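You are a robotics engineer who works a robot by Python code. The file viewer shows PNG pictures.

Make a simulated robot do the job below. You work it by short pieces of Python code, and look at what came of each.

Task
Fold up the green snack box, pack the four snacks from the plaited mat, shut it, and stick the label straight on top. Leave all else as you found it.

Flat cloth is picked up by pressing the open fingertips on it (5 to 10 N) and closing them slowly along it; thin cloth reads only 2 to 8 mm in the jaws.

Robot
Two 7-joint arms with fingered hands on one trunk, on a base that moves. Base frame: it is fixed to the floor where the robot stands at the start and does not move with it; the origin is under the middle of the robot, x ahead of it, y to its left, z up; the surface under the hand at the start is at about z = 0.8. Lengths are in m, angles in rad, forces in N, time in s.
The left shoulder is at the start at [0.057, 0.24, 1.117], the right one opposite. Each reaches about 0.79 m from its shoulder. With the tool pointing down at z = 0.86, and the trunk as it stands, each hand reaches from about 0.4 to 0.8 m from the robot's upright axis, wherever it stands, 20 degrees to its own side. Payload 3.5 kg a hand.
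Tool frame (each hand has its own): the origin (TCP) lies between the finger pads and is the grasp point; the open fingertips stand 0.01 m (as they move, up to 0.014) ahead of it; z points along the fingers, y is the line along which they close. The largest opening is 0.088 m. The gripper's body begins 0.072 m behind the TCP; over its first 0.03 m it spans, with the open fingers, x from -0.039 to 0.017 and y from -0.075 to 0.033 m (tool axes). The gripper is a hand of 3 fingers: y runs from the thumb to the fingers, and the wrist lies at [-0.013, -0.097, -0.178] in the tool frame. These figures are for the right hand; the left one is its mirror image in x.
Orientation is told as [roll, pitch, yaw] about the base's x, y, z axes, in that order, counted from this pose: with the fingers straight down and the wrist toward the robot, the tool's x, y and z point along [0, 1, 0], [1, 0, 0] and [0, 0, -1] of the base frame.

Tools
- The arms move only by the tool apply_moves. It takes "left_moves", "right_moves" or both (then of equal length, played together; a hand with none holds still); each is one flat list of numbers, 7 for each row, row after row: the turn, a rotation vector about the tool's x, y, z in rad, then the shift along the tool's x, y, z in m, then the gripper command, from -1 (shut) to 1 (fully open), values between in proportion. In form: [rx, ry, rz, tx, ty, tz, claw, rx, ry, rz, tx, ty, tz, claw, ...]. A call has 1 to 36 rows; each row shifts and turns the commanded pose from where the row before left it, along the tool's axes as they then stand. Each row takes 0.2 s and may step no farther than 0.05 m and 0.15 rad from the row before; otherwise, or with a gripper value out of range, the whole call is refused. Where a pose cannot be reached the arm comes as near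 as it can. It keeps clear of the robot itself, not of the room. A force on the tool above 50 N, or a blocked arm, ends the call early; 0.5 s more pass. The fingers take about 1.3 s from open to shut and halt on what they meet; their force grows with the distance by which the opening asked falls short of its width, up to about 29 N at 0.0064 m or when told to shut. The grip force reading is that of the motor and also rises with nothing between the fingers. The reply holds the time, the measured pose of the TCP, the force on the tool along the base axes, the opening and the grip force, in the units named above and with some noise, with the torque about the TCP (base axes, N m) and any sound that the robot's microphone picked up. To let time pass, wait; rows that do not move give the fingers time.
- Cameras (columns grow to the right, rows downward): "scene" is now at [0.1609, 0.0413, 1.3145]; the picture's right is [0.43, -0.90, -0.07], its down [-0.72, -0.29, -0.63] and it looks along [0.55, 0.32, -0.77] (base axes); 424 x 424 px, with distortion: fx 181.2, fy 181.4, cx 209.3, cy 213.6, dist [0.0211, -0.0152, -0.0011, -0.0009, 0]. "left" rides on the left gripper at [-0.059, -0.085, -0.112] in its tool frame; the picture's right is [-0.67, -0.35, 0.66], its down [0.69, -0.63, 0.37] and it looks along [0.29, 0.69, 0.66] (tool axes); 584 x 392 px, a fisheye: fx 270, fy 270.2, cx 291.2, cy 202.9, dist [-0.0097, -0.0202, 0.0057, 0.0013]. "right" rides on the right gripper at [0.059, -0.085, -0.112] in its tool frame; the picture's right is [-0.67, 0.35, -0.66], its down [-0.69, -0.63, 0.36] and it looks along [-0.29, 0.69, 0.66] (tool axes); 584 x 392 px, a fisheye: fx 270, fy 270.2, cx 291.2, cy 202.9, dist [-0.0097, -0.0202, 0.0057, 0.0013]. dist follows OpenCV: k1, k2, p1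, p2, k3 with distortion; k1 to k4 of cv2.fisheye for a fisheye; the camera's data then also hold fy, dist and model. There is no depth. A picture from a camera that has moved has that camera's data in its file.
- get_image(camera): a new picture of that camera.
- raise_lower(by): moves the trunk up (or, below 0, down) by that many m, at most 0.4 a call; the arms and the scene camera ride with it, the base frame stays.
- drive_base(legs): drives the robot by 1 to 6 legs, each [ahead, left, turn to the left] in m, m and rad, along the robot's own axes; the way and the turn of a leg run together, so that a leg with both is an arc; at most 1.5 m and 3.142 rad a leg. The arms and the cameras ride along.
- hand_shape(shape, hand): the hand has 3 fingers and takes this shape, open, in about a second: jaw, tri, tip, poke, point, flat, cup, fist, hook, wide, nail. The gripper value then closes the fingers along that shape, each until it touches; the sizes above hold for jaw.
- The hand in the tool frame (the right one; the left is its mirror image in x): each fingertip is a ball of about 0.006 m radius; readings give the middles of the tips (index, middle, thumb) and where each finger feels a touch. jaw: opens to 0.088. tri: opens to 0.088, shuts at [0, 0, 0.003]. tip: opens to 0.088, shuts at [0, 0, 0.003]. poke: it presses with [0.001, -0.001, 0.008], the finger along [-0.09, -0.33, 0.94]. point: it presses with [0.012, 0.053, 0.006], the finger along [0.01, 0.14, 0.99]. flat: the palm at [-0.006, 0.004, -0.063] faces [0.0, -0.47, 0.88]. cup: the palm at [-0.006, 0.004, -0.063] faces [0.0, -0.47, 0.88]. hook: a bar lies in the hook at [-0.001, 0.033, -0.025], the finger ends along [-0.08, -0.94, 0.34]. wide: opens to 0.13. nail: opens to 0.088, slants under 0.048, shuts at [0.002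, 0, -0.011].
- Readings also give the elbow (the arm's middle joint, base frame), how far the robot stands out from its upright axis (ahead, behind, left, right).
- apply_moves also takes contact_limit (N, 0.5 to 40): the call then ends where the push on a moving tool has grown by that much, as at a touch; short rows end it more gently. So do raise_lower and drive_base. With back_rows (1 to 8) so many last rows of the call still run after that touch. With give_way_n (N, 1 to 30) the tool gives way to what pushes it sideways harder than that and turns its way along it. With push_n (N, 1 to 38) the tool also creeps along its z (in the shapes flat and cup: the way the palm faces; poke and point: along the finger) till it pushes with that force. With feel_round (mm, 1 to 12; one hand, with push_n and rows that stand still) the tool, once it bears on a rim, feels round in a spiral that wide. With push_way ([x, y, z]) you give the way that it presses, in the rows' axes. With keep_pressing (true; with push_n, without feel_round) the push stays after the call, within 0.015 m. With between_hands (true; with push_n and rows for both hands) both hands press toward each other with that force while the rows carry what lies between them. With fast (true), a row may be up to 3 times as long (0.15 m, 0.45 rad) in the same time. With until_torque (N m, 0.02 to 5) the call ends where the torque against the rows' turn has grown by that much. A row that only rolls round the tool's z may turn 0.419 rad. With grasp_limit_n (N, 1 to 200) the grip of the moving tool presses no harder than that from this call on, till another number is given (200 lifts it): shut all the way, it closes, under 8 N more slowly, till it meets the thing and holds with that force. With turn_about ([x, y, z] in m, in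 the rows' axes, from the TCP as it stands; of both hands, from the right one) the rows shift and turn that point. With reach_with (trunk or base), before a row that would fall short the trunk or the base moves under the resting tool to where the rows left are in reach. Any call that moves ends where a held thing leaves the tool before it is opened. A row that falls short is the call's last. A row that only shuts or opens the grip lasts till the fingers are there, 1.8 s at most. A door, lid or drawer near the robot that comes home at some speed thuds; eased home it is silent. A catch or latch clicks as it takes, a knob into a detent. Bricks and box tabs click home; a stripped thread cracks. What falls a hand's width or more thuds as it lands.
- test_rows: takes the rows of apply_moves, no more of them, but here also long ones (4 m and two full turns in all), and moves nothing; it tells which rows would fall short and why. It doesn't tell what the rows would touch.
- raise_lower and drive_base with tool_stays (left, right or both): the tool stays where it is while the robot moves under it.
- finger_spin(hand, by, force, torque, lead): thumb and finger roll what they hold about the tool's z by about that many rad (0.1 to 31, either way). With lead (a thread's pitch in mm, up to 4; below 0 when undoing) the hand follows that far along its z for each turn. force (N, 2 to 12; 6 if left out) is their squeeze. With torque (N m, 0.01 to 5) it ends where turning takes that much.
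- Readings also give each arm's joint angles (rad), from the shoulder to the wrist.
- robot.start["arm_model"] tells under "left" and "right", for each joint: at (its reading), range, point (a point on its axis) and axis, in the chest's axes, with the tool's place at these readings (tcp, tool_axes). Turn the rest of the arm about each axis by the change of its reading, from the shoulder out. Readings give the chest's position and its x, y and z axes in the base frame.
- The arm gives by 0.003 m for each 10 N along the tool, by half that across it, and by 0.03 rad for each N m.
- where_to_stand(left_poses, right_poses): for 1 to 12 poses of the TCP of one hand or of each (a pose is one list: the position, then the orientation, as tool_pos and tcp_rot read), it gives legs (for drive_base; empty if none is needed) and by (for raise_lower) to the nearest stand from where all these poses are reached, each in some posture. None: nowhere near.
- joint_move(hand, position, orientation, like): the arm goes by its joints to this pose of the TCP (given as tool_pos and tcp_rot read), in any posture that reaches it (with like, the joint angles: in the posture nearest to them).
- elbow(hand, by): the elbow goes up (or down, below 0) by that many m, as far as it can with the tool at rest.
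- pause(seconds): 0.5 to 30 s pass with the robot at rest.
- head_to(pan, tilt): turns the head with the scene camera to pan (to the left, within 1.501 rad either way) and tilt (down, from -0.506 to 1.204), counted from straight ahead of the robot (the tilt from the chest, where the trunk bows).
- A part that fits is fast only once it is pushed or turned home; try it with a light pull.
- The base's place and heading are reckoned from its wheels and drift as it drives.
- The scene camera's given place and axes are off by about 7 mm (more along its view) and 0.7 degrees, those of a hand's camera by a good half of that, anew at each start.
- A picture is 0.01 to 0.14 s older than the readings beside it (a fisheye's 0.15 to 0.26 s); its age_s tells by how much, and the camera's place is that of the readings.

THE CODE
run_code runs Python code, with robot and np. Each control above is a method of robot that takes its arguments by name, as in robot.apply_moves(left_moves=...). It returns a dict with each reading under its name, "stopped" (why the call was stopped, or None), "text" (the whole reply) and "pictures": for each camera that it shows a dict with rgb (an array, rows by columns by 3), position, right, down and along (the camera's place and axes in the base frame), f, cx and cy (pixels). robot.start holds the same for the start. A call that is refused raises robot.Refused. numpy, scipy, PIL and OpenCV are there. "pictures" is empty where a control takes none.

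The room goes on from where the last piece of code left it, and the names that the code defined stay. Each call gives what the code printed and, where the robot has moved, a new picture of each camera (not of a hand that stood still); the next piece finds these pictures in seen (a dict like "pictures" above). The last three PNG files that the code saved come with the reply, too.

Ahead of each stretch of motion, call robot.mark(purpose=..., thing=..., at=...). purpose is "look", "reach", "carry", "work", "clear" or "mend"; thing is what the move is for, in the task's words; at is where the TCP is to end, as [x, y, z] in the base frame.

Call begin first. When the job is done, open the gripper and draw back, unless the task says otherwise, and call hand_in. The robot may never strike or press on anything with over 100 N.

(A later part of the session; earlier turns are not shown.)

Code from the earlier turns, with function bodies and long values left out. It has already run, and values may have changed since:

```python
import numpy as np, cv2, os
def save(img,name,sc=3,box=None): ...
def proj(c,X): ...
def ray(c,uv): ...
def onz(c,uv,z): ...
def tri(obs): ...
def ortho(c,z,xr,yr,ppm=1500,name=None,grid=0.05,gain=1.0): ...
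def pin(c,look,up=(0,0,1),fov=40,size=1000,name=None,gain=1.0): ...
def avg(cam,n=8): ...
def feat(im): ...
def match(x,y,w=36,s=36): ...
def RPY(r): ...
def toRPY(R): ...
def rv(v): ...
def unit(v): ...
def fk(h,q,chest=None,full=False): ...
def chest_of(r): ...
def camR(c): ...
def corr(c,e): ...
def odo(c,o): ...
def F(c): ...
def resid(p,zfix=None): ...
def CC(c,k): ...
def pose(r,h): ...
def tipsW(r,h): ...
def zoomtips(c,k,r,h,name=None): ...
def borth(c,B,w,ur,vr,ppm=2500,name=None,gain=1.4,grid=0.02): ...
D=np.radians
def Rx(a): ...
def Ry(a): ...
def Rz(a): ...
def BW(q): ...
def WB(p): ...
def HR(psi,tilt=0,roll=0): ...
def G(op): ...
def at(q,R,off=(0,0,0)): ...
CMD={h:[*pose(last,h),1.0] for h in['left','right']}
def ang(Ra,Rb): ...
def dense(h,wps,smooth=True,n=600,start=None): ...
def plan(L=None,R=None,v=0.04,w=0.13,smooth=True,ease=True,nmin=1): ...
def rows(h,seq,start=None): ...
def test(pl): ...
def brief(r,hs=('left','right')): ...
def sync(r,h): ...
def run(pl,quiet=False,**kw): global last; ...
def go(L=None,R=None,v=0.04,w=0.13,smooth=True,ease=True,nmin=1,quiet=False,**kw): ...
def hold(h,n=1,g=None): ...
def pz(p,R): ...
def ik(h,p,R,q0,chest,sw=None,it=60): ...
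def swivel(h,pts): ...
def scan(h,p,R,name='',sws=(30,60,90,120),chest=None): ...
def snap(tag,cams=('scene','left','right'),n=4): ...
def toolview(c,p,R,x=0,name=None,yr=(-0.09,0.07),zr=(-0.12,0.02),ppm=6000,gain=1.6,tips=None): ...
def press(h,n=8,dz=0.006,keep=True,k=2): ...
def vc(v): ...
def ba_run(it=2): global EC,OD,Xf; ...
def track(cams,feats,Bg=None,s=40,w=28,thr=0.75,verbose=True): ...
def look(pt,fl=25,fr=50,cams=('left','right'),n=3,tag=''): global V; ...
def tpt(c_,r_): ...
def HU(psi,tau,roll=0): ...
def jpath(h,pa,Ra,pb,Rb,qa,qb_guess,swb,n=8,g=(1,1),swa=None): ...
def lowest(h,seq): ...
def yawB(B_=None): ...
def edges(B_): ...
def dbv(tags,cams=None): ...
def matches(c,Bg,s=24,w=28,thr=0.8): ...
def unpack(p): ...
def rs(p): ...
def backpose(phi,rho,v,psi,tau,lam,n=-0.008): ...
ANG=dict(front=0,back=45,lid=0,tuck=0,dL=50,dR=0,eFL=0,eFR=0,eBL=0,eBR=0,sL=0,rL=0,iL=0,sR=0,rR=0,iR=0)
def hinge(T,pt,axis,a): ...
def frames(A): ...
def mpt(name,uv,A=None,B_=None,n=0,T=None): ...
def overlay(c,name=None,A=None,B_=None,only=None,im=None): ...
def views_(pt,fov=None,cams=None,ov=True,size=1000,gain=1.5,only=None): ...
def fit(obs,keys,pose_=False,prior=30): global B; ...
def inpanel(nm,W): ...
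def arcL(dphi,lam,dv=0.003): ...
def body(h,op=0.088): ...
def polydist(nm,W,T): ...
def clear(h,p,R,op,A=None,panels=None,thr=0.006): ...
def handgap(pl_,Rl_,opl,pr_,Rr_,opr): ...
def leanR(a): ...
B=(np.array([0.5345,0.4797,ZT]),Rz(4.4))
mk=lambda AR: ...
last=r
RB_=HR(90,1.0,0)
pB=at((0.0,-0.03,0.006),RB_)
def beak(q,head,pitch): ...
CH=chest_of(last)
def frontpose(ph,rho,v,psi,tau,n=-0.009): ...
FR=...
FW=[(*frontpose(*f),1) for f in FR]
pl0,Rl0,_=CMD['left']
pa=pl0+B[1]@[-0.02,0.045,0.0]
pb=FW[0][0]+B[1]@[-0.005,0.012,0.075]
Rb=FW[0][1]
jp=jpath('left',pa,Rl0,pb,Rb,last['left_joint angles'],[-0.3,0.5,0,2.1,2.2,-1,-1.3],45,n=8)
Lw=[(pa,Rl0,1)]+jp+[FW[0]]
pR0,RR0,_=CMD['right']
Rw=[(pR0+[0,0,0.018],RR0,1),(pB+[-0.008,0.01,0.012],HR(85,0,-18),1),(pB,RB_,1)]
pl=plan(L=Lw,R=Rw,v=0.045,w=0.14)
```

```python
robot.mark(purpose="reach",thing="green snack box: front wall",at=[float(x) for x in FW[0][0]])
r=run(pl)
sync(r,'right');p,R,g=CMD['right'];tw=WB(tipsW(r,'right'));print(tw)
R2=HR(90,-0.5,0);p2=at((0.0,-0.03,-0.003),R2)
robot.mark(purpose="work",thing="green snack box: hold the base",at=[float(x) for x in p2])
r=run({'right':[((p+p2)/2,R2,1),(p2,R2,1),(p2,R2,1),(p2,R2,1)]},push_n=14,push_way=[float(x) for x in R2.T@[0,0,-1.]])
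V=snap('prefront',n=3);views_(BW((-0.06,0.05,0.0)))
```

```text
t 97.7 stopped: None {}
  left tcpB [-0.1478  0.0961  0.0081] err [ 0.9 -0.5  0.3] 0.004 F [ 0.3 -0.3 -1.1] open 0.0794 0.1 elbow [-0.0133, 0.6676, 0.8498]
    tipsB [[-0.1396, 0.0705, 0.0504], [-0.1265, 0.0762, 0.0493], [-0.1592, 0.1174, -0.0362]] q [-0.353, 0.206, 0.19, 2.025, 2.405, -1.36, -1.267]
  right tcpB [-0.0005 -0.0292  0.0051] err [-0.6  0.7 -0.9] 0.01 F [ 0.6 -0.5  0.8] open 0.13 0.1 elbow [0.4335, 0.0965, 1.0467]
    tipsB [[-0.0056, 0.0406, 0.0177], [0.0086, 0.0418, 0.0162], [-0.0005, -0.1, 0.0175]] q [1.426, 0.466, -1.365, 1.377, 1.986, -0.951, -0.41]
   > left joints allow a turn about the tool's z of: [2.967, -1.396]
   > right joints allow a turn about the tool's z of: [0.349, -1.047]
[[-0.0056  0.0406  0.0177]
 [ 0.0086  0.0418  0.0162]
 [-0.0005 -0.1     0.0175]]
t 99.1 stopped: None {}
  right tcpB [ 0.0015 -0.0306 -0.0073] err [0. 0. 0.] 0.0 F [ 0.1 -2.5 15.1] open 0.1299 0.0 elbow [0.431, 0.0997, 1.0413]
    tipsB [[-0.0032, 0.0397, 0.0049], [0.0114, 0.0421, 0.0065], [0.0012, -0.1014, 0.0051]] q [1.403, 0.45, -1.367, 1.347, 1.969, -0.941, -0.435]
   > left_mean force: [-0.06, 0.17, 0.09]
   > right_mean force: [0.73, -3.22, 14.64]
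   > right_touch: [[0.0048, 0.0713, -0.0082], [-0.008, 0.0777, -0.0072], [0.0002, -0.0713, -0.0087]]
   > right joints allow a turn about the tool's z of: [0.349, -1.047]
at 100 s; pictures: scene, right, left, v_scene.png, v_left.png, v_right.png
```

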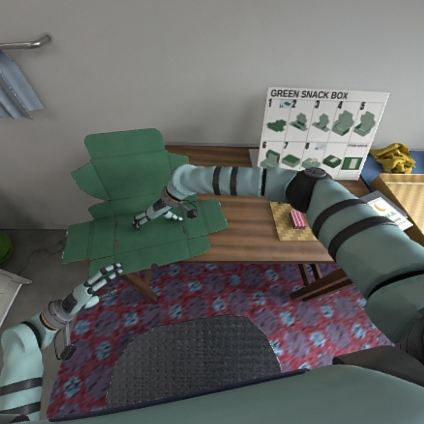

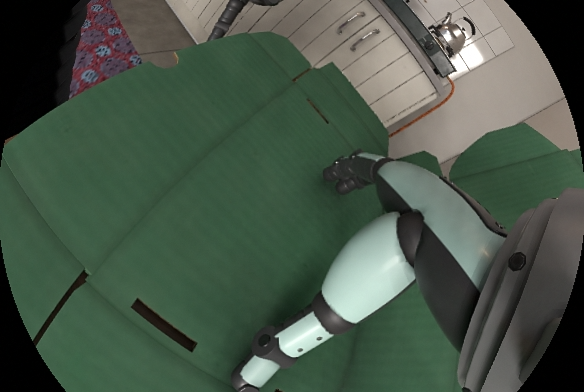

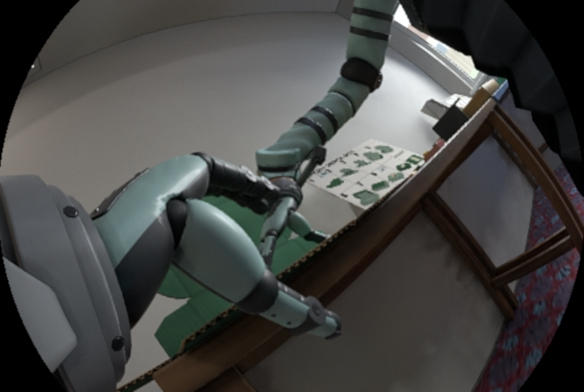

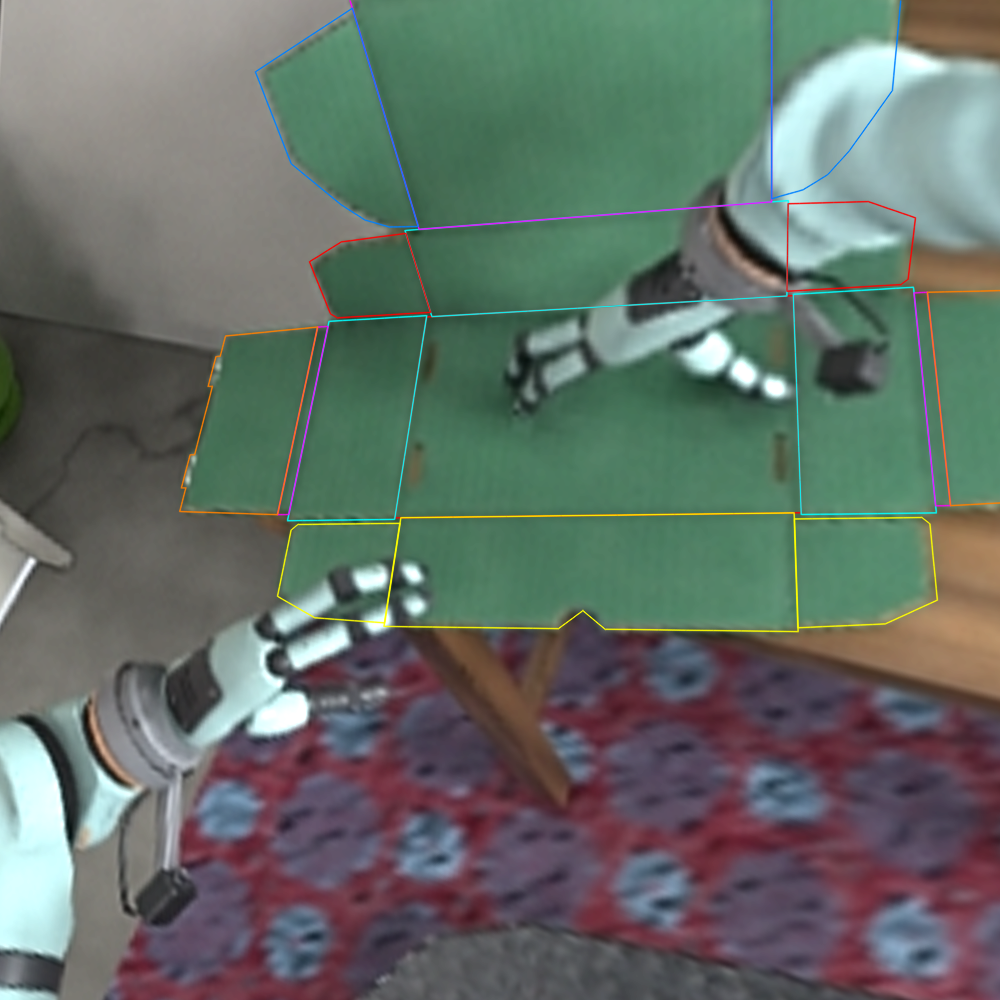

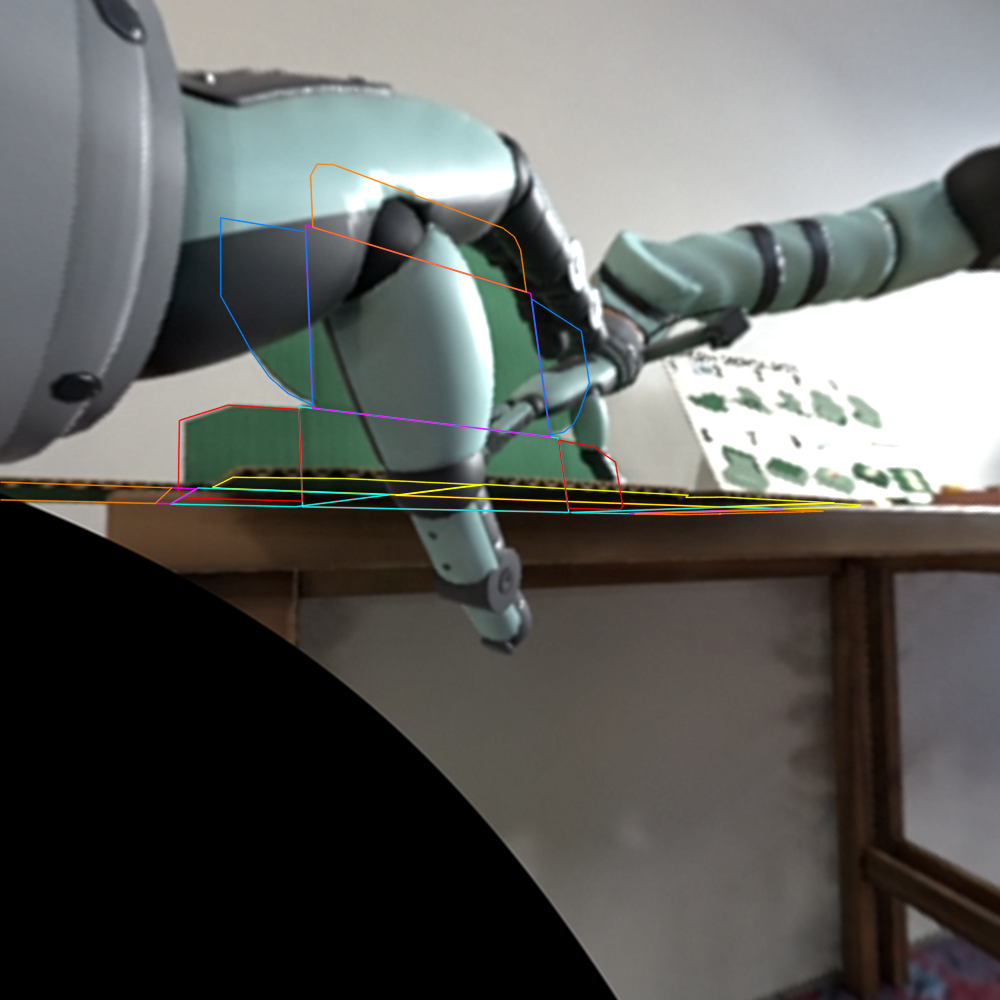

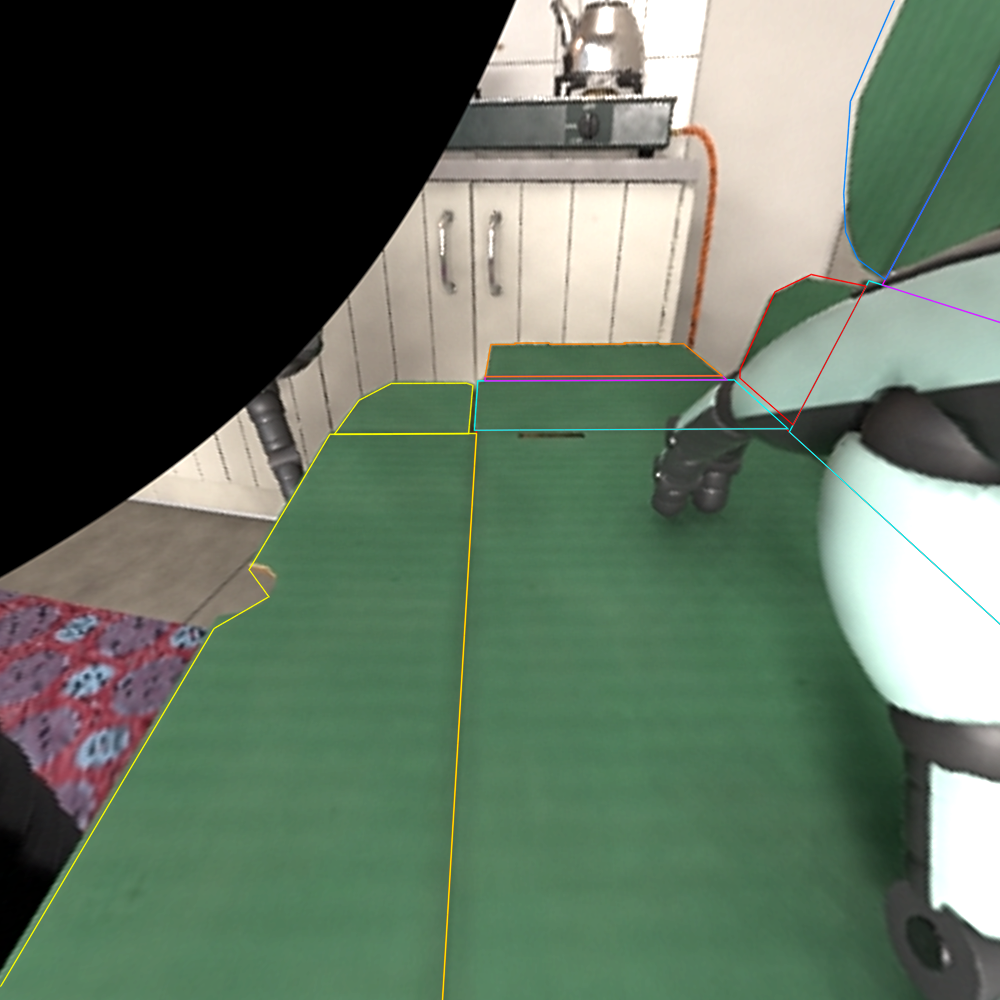

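```python
robot.mark(purpose="work",thing="green snack box: fold the front wall up",at=[float(x) for x in FW[6][0]])
r=go(L=FW[1:7],v=0.018,w=0.1)
brief(r,('right',))
ANG['front']=98
V=snap('f100',n=3);views_(BW((-0.06,0.03,0.03)),cams=['scene','right'])
```

```text
t 103.2 stopped: None {}
  left tcpB [-0.0563  0.0355  0.0906] err [-1.3  1.3 -0.2] 0.007 F [-4.1 -0.4 -1.6] open 0.0762 0.1 elbow [0.0911, 0.7382, 0.8481]
    tipsB [[-0.0441, 0.0053, 0.1288], [-0.0313, 0.0117, 0.1275], [-0.0714, 0.0591, 0.0529]] q [-0.024, 0.459, -0.014, 2.217, 1.789, -0.853, -0.733]
   > left_touch: [-, -, [0.0024, -0.0489, 0.0053]]
   > right_touch: [-, [-0.0074, 0.0746, -0.006], [-0.0002, -0.0711, -0.0078]]
   > left joints allow a turn about the tool's z of: [3.84, -1.047]
t 103.2 stopped: None {}
  right tcpB [ 0.0008 -0.0302 -0.0046] err [-0.8  0.3  2.7] 0.007 F [ 2.   0.5 13.7] open 0.1295 0.1 elbow [0.4331, 0.0999, 1.0411]
    tipsB [[-0.0036, 0.0392, 0.0083], [0.0109, 0.0404, 0.0074], [0.0002, -0.1011, 0.0074]] q [1.4, 0.45, -1.363, 1.349, 1.967, -0.935, -0.436]
   > left_touch: [-, -, [0.0024, -0.0489, 0.0053]]
   > right_touch: [-, [-0.0074, 0.0746, -0.006], [-0.0002, -0.0711, -0.0078]]
   > left joints allow a turn about the tool's z of: [3.84, -1.047]
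at 104 s; pictures: scene, left, v_scene.png, v_right.png
```

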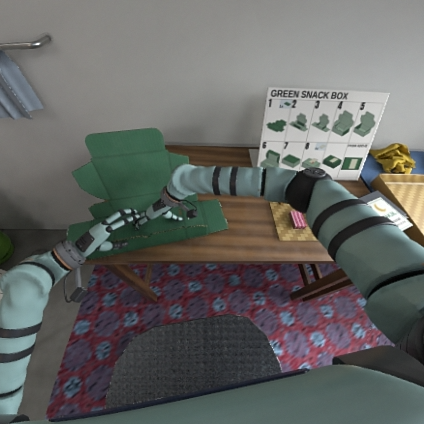

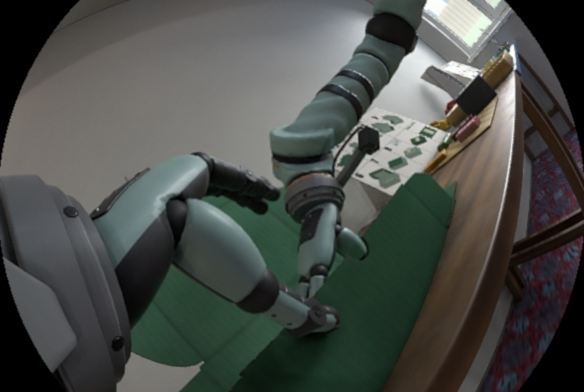

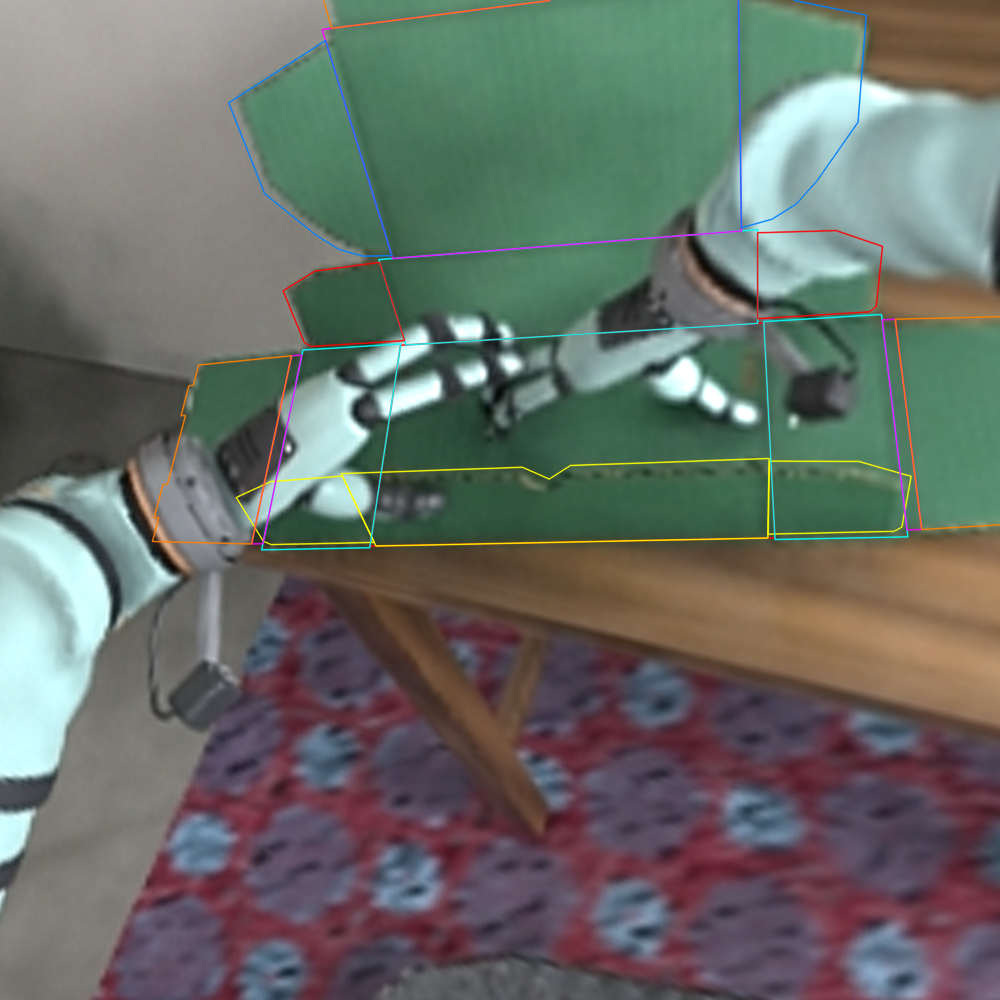

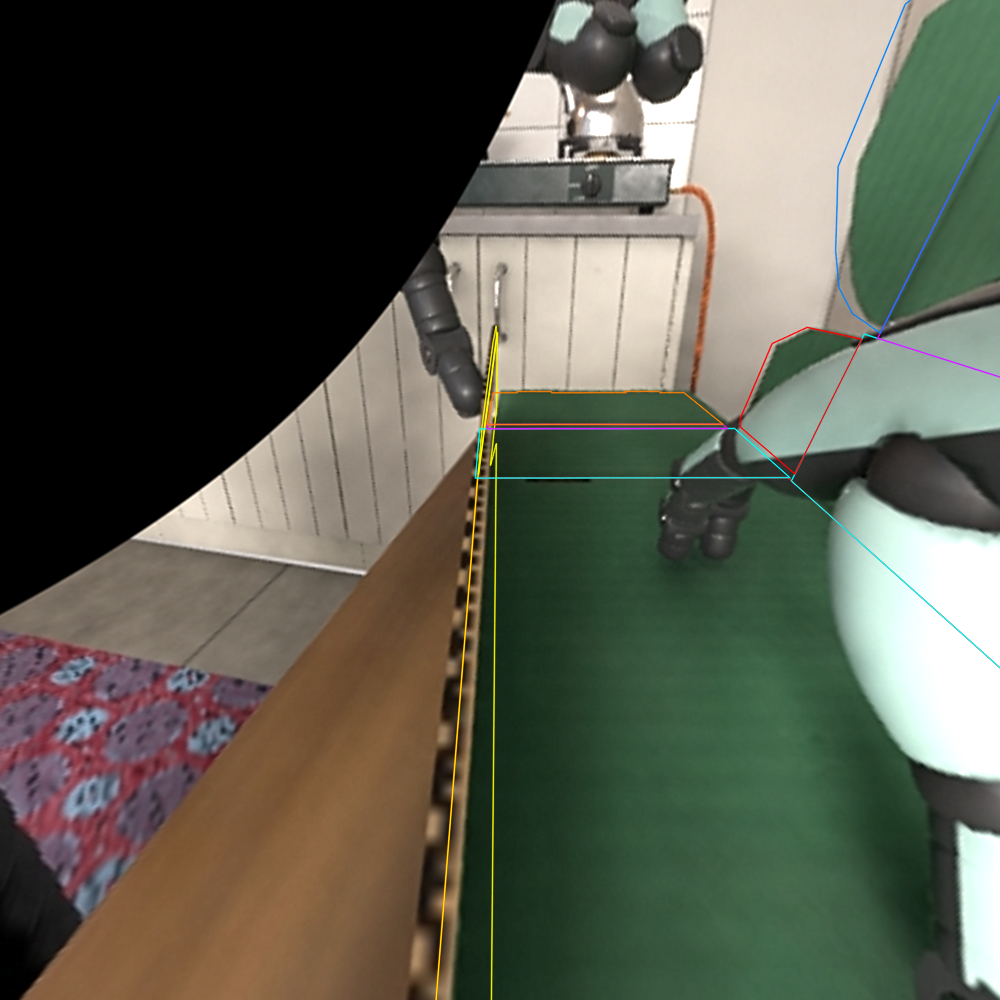

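```python
W_=[(*frontpose(*f),1) for f in [(118,0.05,0.061,-59,50,-.009),(130,0.05,0.062,-58,48,-.009),(142,0.05,0.062,-58,47,-.009)]]
robot.mark(purpose="work",thing="green snack box: crease the front wall",at=[float(x) for x in W_[-1][0]])
r=go(L=W_,v=0.008,w=0.1,ease=False,contact_limit=9)
t=WB(tipsW(r,'left'))[2];print('thumb angle',np.degrees(np.arctan2(t[2],-(t[0]+.07)))+np.degrees(np.arcsin(.008/np.hypot(t[2],t[0]+.07))))
ANG['front']=130
V=snap('f130',n=3);views_(BW((-0.04,0.03,0.03)),cams=['scene','right'])
```

```text
t 106.3 stopped: None {}
  left tcpB [-0.0186  0.0368  0.0771] err [-0.5  3.1  2. ] 0.009 F [-6.   0.3  4.4] open 0.0756 0.1 elbow [0.1278, 0.7424, 0.8448]
    tipsB [[-0.0036, 0.0046, 0.1125], [0.0089, 0.0116, 0.1111], [-0.0365, 0.0616, 0.0431]] q [0.089, 0.485, -0.038, 2.128, 1.655, -0.862, -0.595]
   > left_touch: [-, -, [0.0036, -0.0504, 0.0069]]
   > right_touch: [-, [-0.0077, 0.0755, -0.0056], [0.0002, -0.0712, -0.0078]]
   > left joints allow a turn about the tool's z of: [5.934, -1.047]
thumb angle 136.3255072296996
at 107 s; pictures: scene, left, v_scene.png, v_right.png
```

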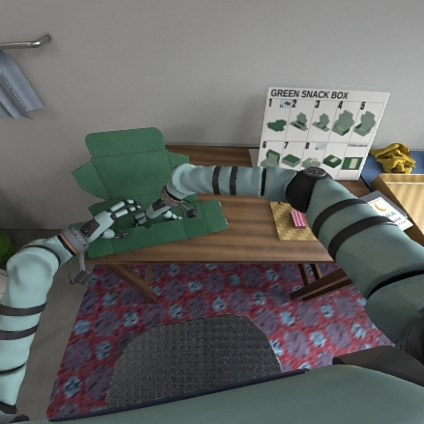

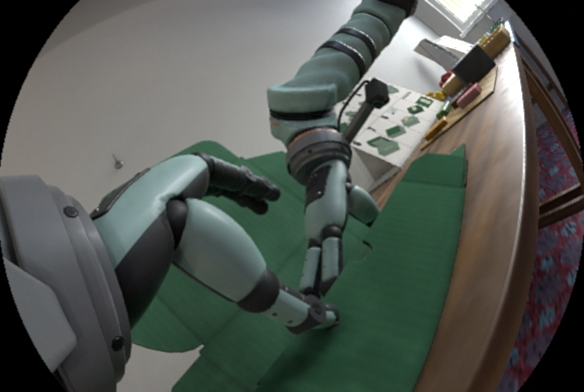

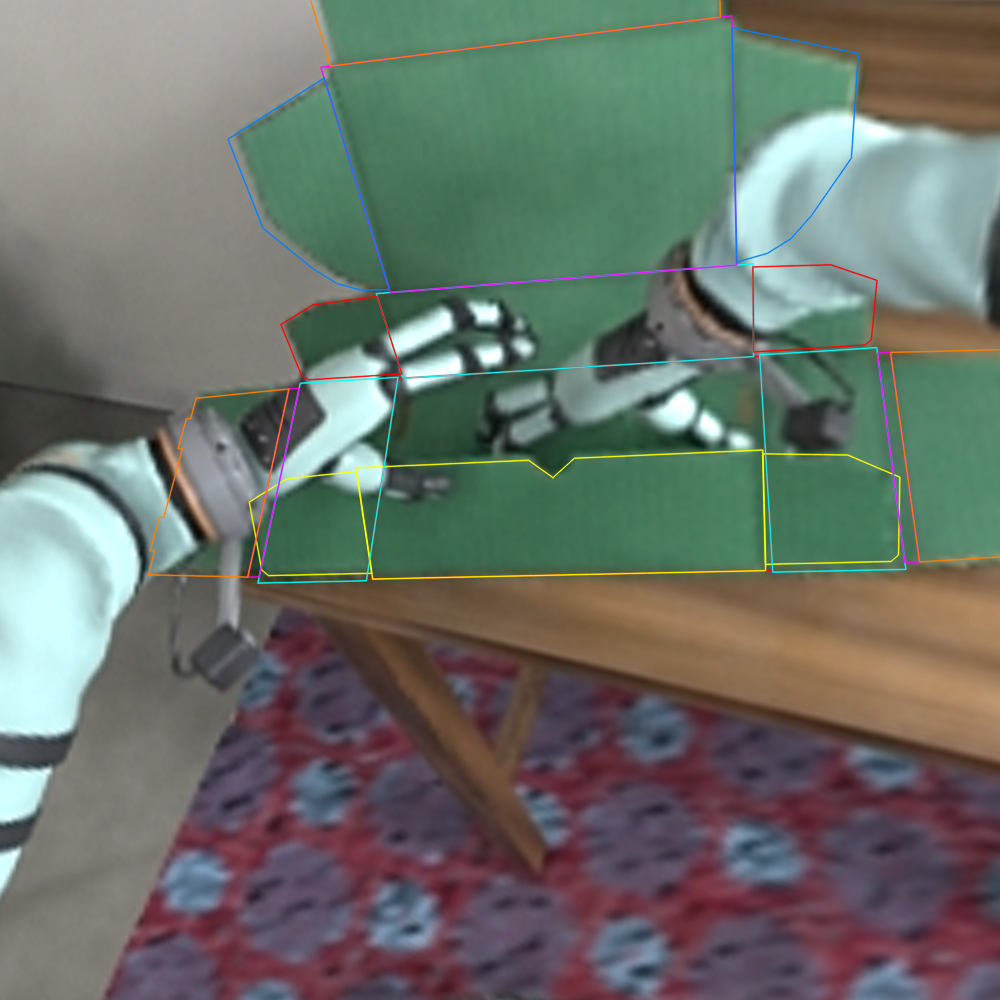

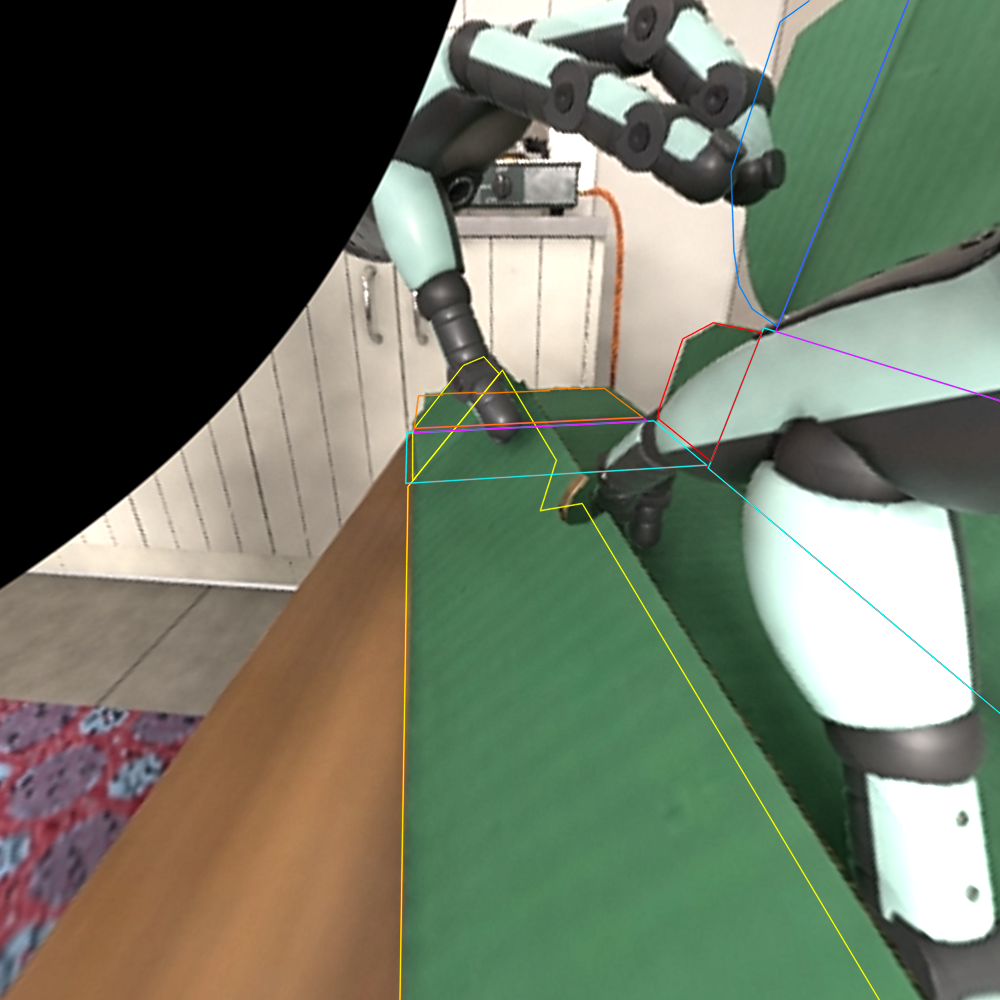

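```python
W_=[(*frontpose(*f),1) for f in [(148,0.05,0.062,-58,46,-.009),(154,0.05,0.062,-58,45,-.009)]]
r=go(L=W_,v=0.004,w=0.1,ease=False,contact_limit=5)
t=WB(tipsW(r,'left'))[2];print('thumb angle',np.degrees(np.arctan2(t[2],-(t[0]+.07)))+np.degrees(np.arcsin(.008/np.hypot(t[2],t[0]+.07))))
brief(r,('right',))
ANG['front']=142
V=snap('f140',('right',),n=3);views_(BW((-0.04,0.03,0.03)),cams=['right'])
```

```text
t 110.3 stopped: stopped in row 3 (left hand): the force on the tool changed by as much as was asked; the commanded pose now lies on the row's line, as far along as the tool got {}
  left tcpB [-0.0162  0.0358  0.0772] err [0. 0. 0.] 0.0 F [-2.9 -0.8  2.4] open 0.0749 0.0 elbow [0.1361, 0.7452, 0.8474]
    tipsB [[-0.0009, 0.0029, 0.1119], [0.0115, 0.0099, 0.1105], [-0.0304, 0.0621, 0.0447]] q [0.101, 0.499, -0.045, 2.133, 1.623, -0.866, -0.553]
   > left_touch: [-, -, [0.007, -0.0479, 0.0067]]
   > right_touch: [-, [-0.008, 0.0693, -0.0025], -]
   > left joints allow a turn about the tool's z of: [5.934, -1.047]
   > stopped in row 3 (left hand): the force on the tool changed by as much as was asked; the commanded pose now lies on the row's line, as far along as the tool got
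thumb angle 139.25546265455708
t 110.3 stopped: stopped in row 3 (left hand): the force on the tool changed by as much as was asked; the commanded pose now lies on the row's line, as far along as the tool got {}
  right tcpB [ 0.0024 -0.0277 -0.0035] err [0.5 3.  3.8] 0.026 F [2.3 0.6 7.2] open 0.1281 0.1 elbow [0.4323, 0.1006, 1.0384]
    tipsB [[-0.0015, 0.0415, 0.0106], [0.0106, 0.0381, 0.0058], [0.0012, -0.0985, 0.007]] q [1.4, 0.456, -1.354, 1.358, 1.967, -0.927, -0.431]
   > left_touch: [-, -, [0.007, -0.0479, 0.0067]]
   > right_touch: [-, [-0.008, 0.0693, -0.0025], -]
   > left joints allow a turn about the tool's z of: [5.934, -1.047]
   > stopped in row 3 (left hand): the force on the tool changed by as much as was asked; the commanded pose now lies on the row's line, as far along as the tool got
at 111 s; pictures: scene, v_right.png
```

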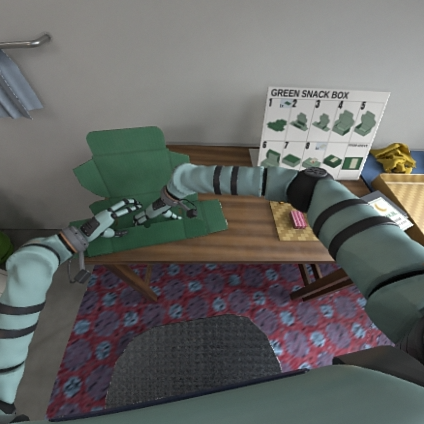

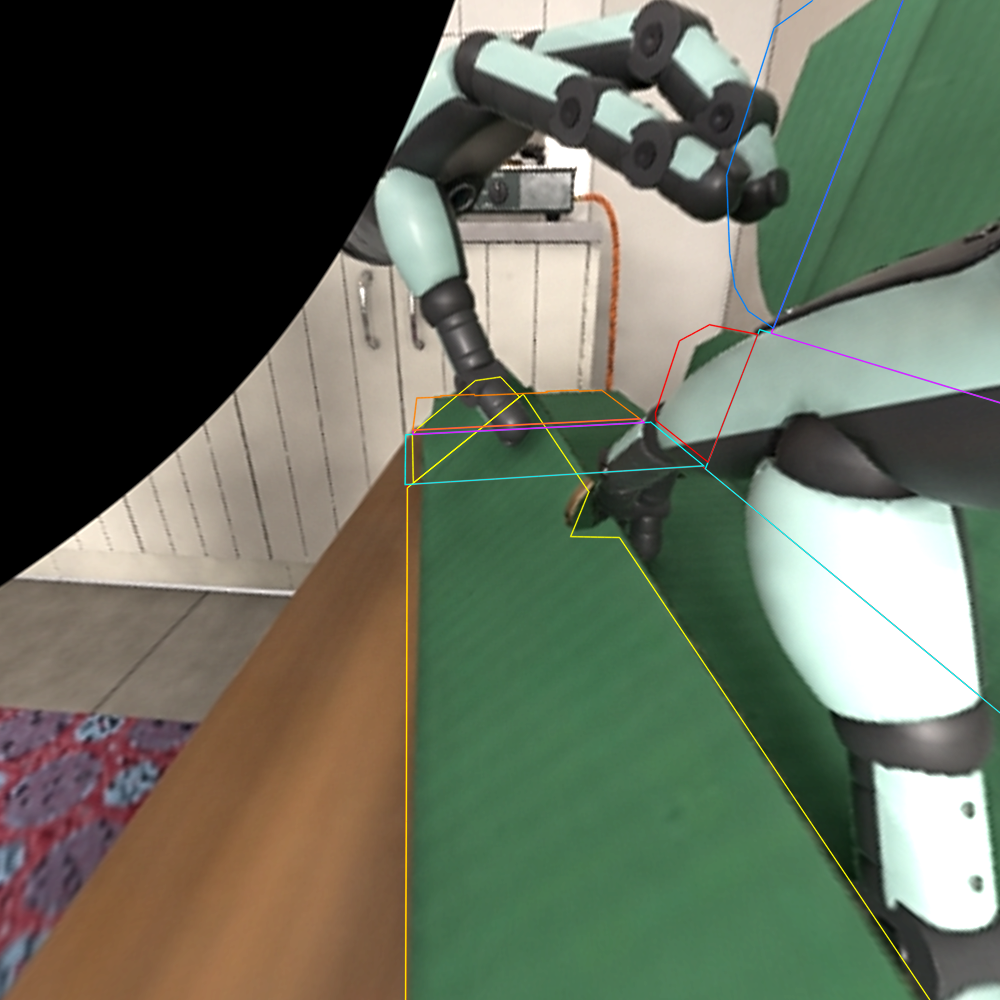

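```python
robot.mark(purpose="work",thing="green snack box: hold the base",at=[float(x) for x in CMD['right'][0]])
r=press('right',13,0.0,keep=False,k=2)
BK=np.array([0,0,0.003])
RE=HR(-75,45)
Lw=[(*frontpose(115,0.05,0.062,-59,49,-.010),1),(*frontpose(88,0.051,0.064,-61,50,-.012),1),(*frontpose(66,0.055,0.075,-64,50,-.014),0.9),(at((-0.113,0.115,0.058),HR(-70,47)),HR(-70,47),-0.3),(at((-0.110,0.156,0.034),RE,BK),RE,-1)]
robot.mark(purpose="reach",thing="green snack box: front left ear",at=[float(x) for x in Lw[-1][0]])
pl=plan(L=Lw,v=0.022,w=0.1);pl['left']+= [pl['left'][-1]]
ANG['front']=84
print([clear('left',p,R,(g+1)*.044,thr=0.002) for p,R,g in pl['left'][4:]])
r=run(pl);print(r['left_fingertips'])
V=snap('preear',n=3);views_(BW((-0.05,0.06,0.03)))
```

```text
t 111.8 stopped: None {}
  right tcpB [ 0.0011 -0.0283 -0.0065] err [0. 0. 0.] 0.0 F [-0.8 -1.5  9.2] open 0.1302 0.1 elbow [0.4325, 0.1001, 1.0393]
    tipsB [[-0.003, 0.0412, 0.0066], [0.011, 0.0435, 0.0073], [0.0002, -0.0989, 0.0051]] q [1.401, 0.449, -1.361, 1.349, 1.963, -0.935, -0.428]
   > left_mean force: [-1.29, 0.66, 2.92]
   > left_touch: [-, -, [0.0043, -0.0488, 0.0063]]
   > right_mean force: [-0.21, -2.34, 8.47]
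   > right_touch: [-, [-0.0083, 0.0749, -0.006], [0.0003, -0.0714, -0.0087]]
   > right joints allow a turn about the tool's z of: [0.349, -1.047]
[[], [], [], [], [], [], [], [], []]
t 115.0 stopped: None {}
  left tcpB [-0.11    0.1583  0.0331] err [ 0.5  0.3 -3. ] 0.006 F [-0.2  0.1 -0.1] open 0.0003 7.6 elbow [0.0553, 0.8015, 0.8951]
    tipsB [[-0.1135, 0.1536, 0.033], [-0.0999, 0.1552, 0.0329], [-0.1108, 0.1612, 0.0261]] q [-0.185, 0.709, 0.182, 1.963, 2.512, -1.346, -1.063]
   > right_touch: [-, [-0.0078, 0.0749, -0.0063], [-0.0003, -0.0712, -0.0094]]
   > left joints allow a turn about the tool's z of: [3.491, -0.873]
[[-0.0045, 0.0025, 0.0027], [0.009, 0.0038, 0.0041], [0.0, -0.0071, 0.0028]]
at 115 s; pictures: scene, left, v_scene.png, v_left.png, v_right.png
```

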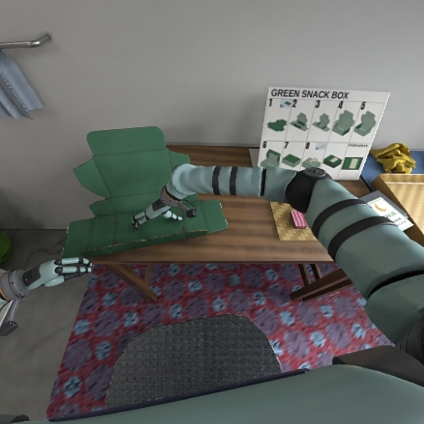

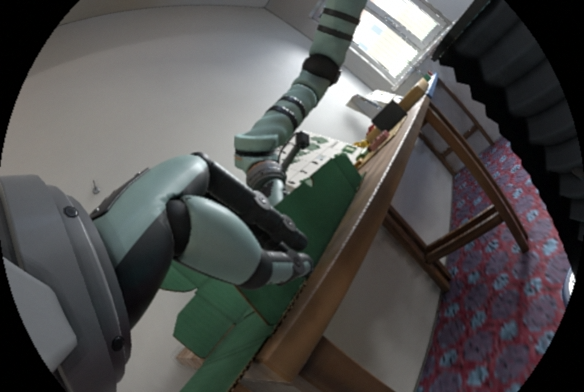

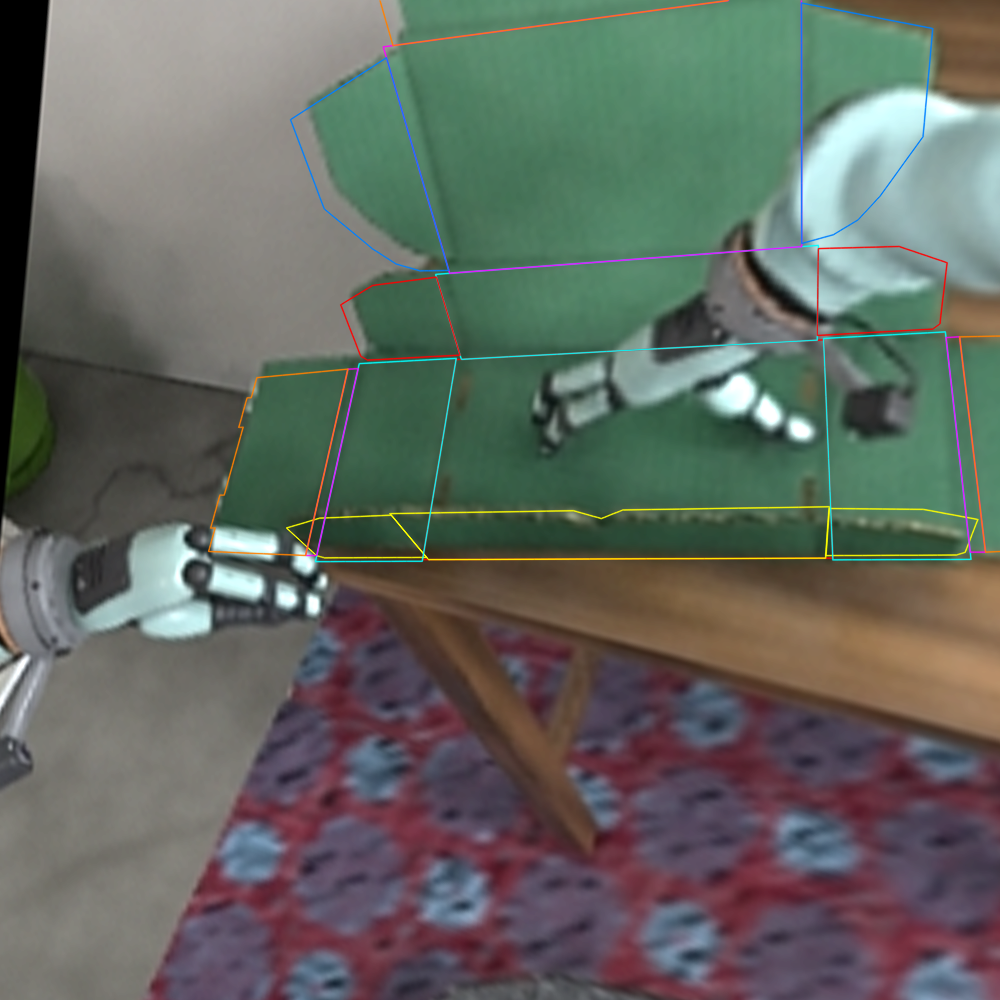

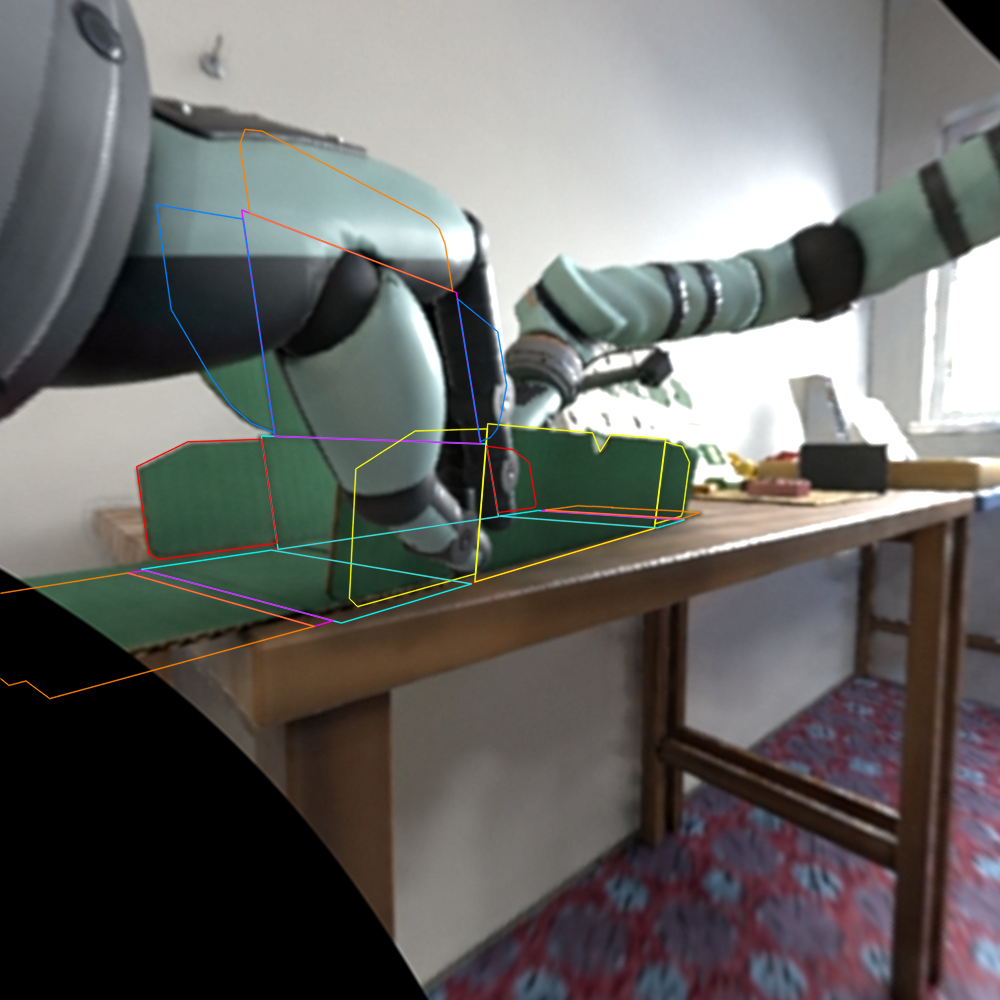

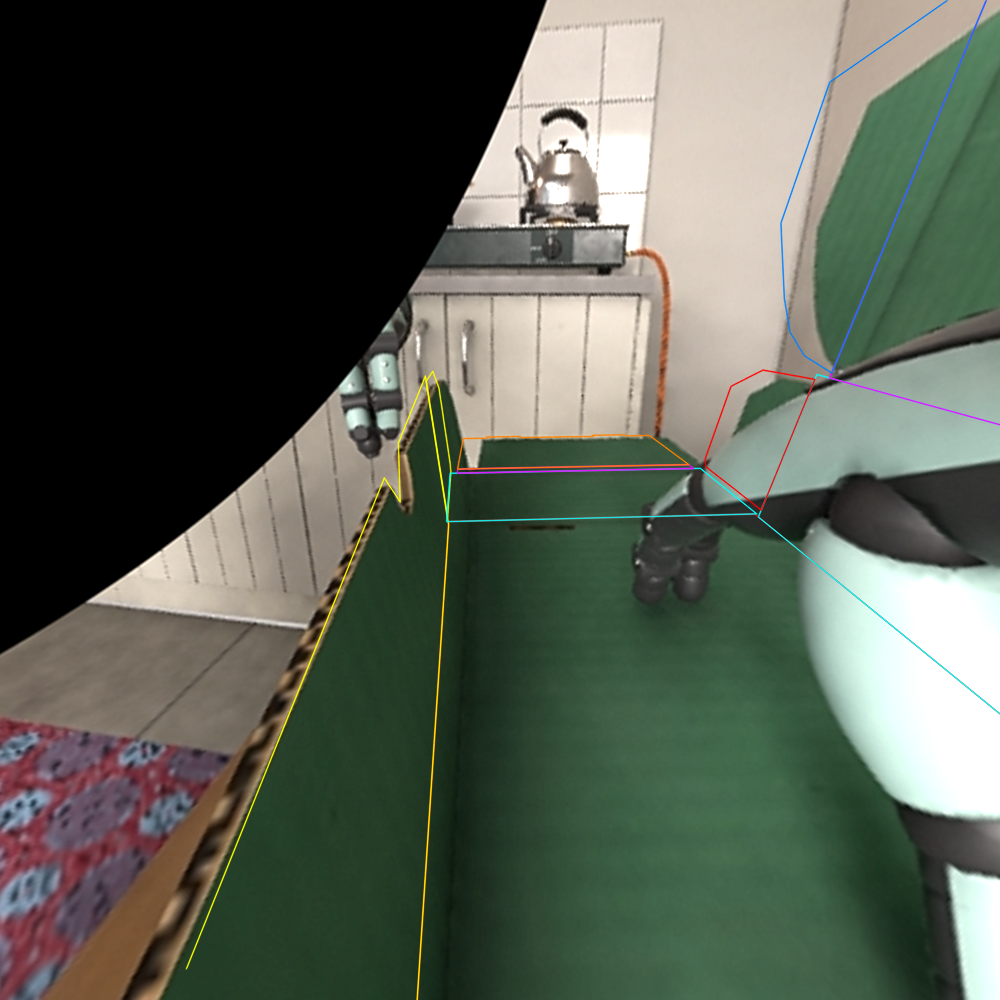

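```python
obs=[('right','base',(-.0365,.103),(542,527)),('right','iL',(-.064,.2455),(481,440)),('right','dL',(.246,.154),(870,100)),('right','front',(-.135,.012),(399,456)),('right','front',(-.135,-.012),(388,480)),
('scene','base',(.0365,.103),(463,394)),('scene','base',(.0365,-.103),(809,382)),('scene','iL',(.064,.2455),(265,362)),('scene','eBL',(.118,.1715),(355,297)),('scene','dL',(.246,.154),(308,102)),('scene','dR',(.246,-.154),(935,35)),('scene','eFR',(-.118,-.1715),(971,533)),
('left','eFL',(-.0735,.168),(335,598)),('left','eBL',(.118,.1715),(137,467)),('left','eBL',(.0735,.168),(152,558))]
fit(obs,['front','back','dL'],True);edges(B)
views_(BW((-0.05,0.06,0.03)),cams=['right'])
# outline of the shut jaw
p,R=pose(last,'left');toolview(V['scene'],p,R,0,'a.png',tips=last['left_fingertips']);print((V['scene']['position']-p)@R)
toolview(V['left'],p,R,0,'b.png',tips=last['left_fingertips']);
```

```text
{'front': np.float64(79.1), 'back': np.float64(80.9), 'dL': np.float64(-2.1)} [0.537 0.477 0.802] 5.37 res mm [1.1 2.  8.2 3.  1.6 1.  3.5 1.2 5.8 4.4 3.1 2.8 1.8 1.4 1.4]
left edge v at u=-.07,.07,.175,.22: [np.float64(0.196), np.float64(0.165), np.float64(0.142), np.float64(0.132)]  front edge u at v=.11,.06,0,-.11: [np.float64(-0.096), np.float64(-0.107), np.float64(-0.12), np.float64(-0.145)]
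[-0.2734  0.4656 -0.2069]
at 115 s; pictures: v_right.png, a.png, b.png
```

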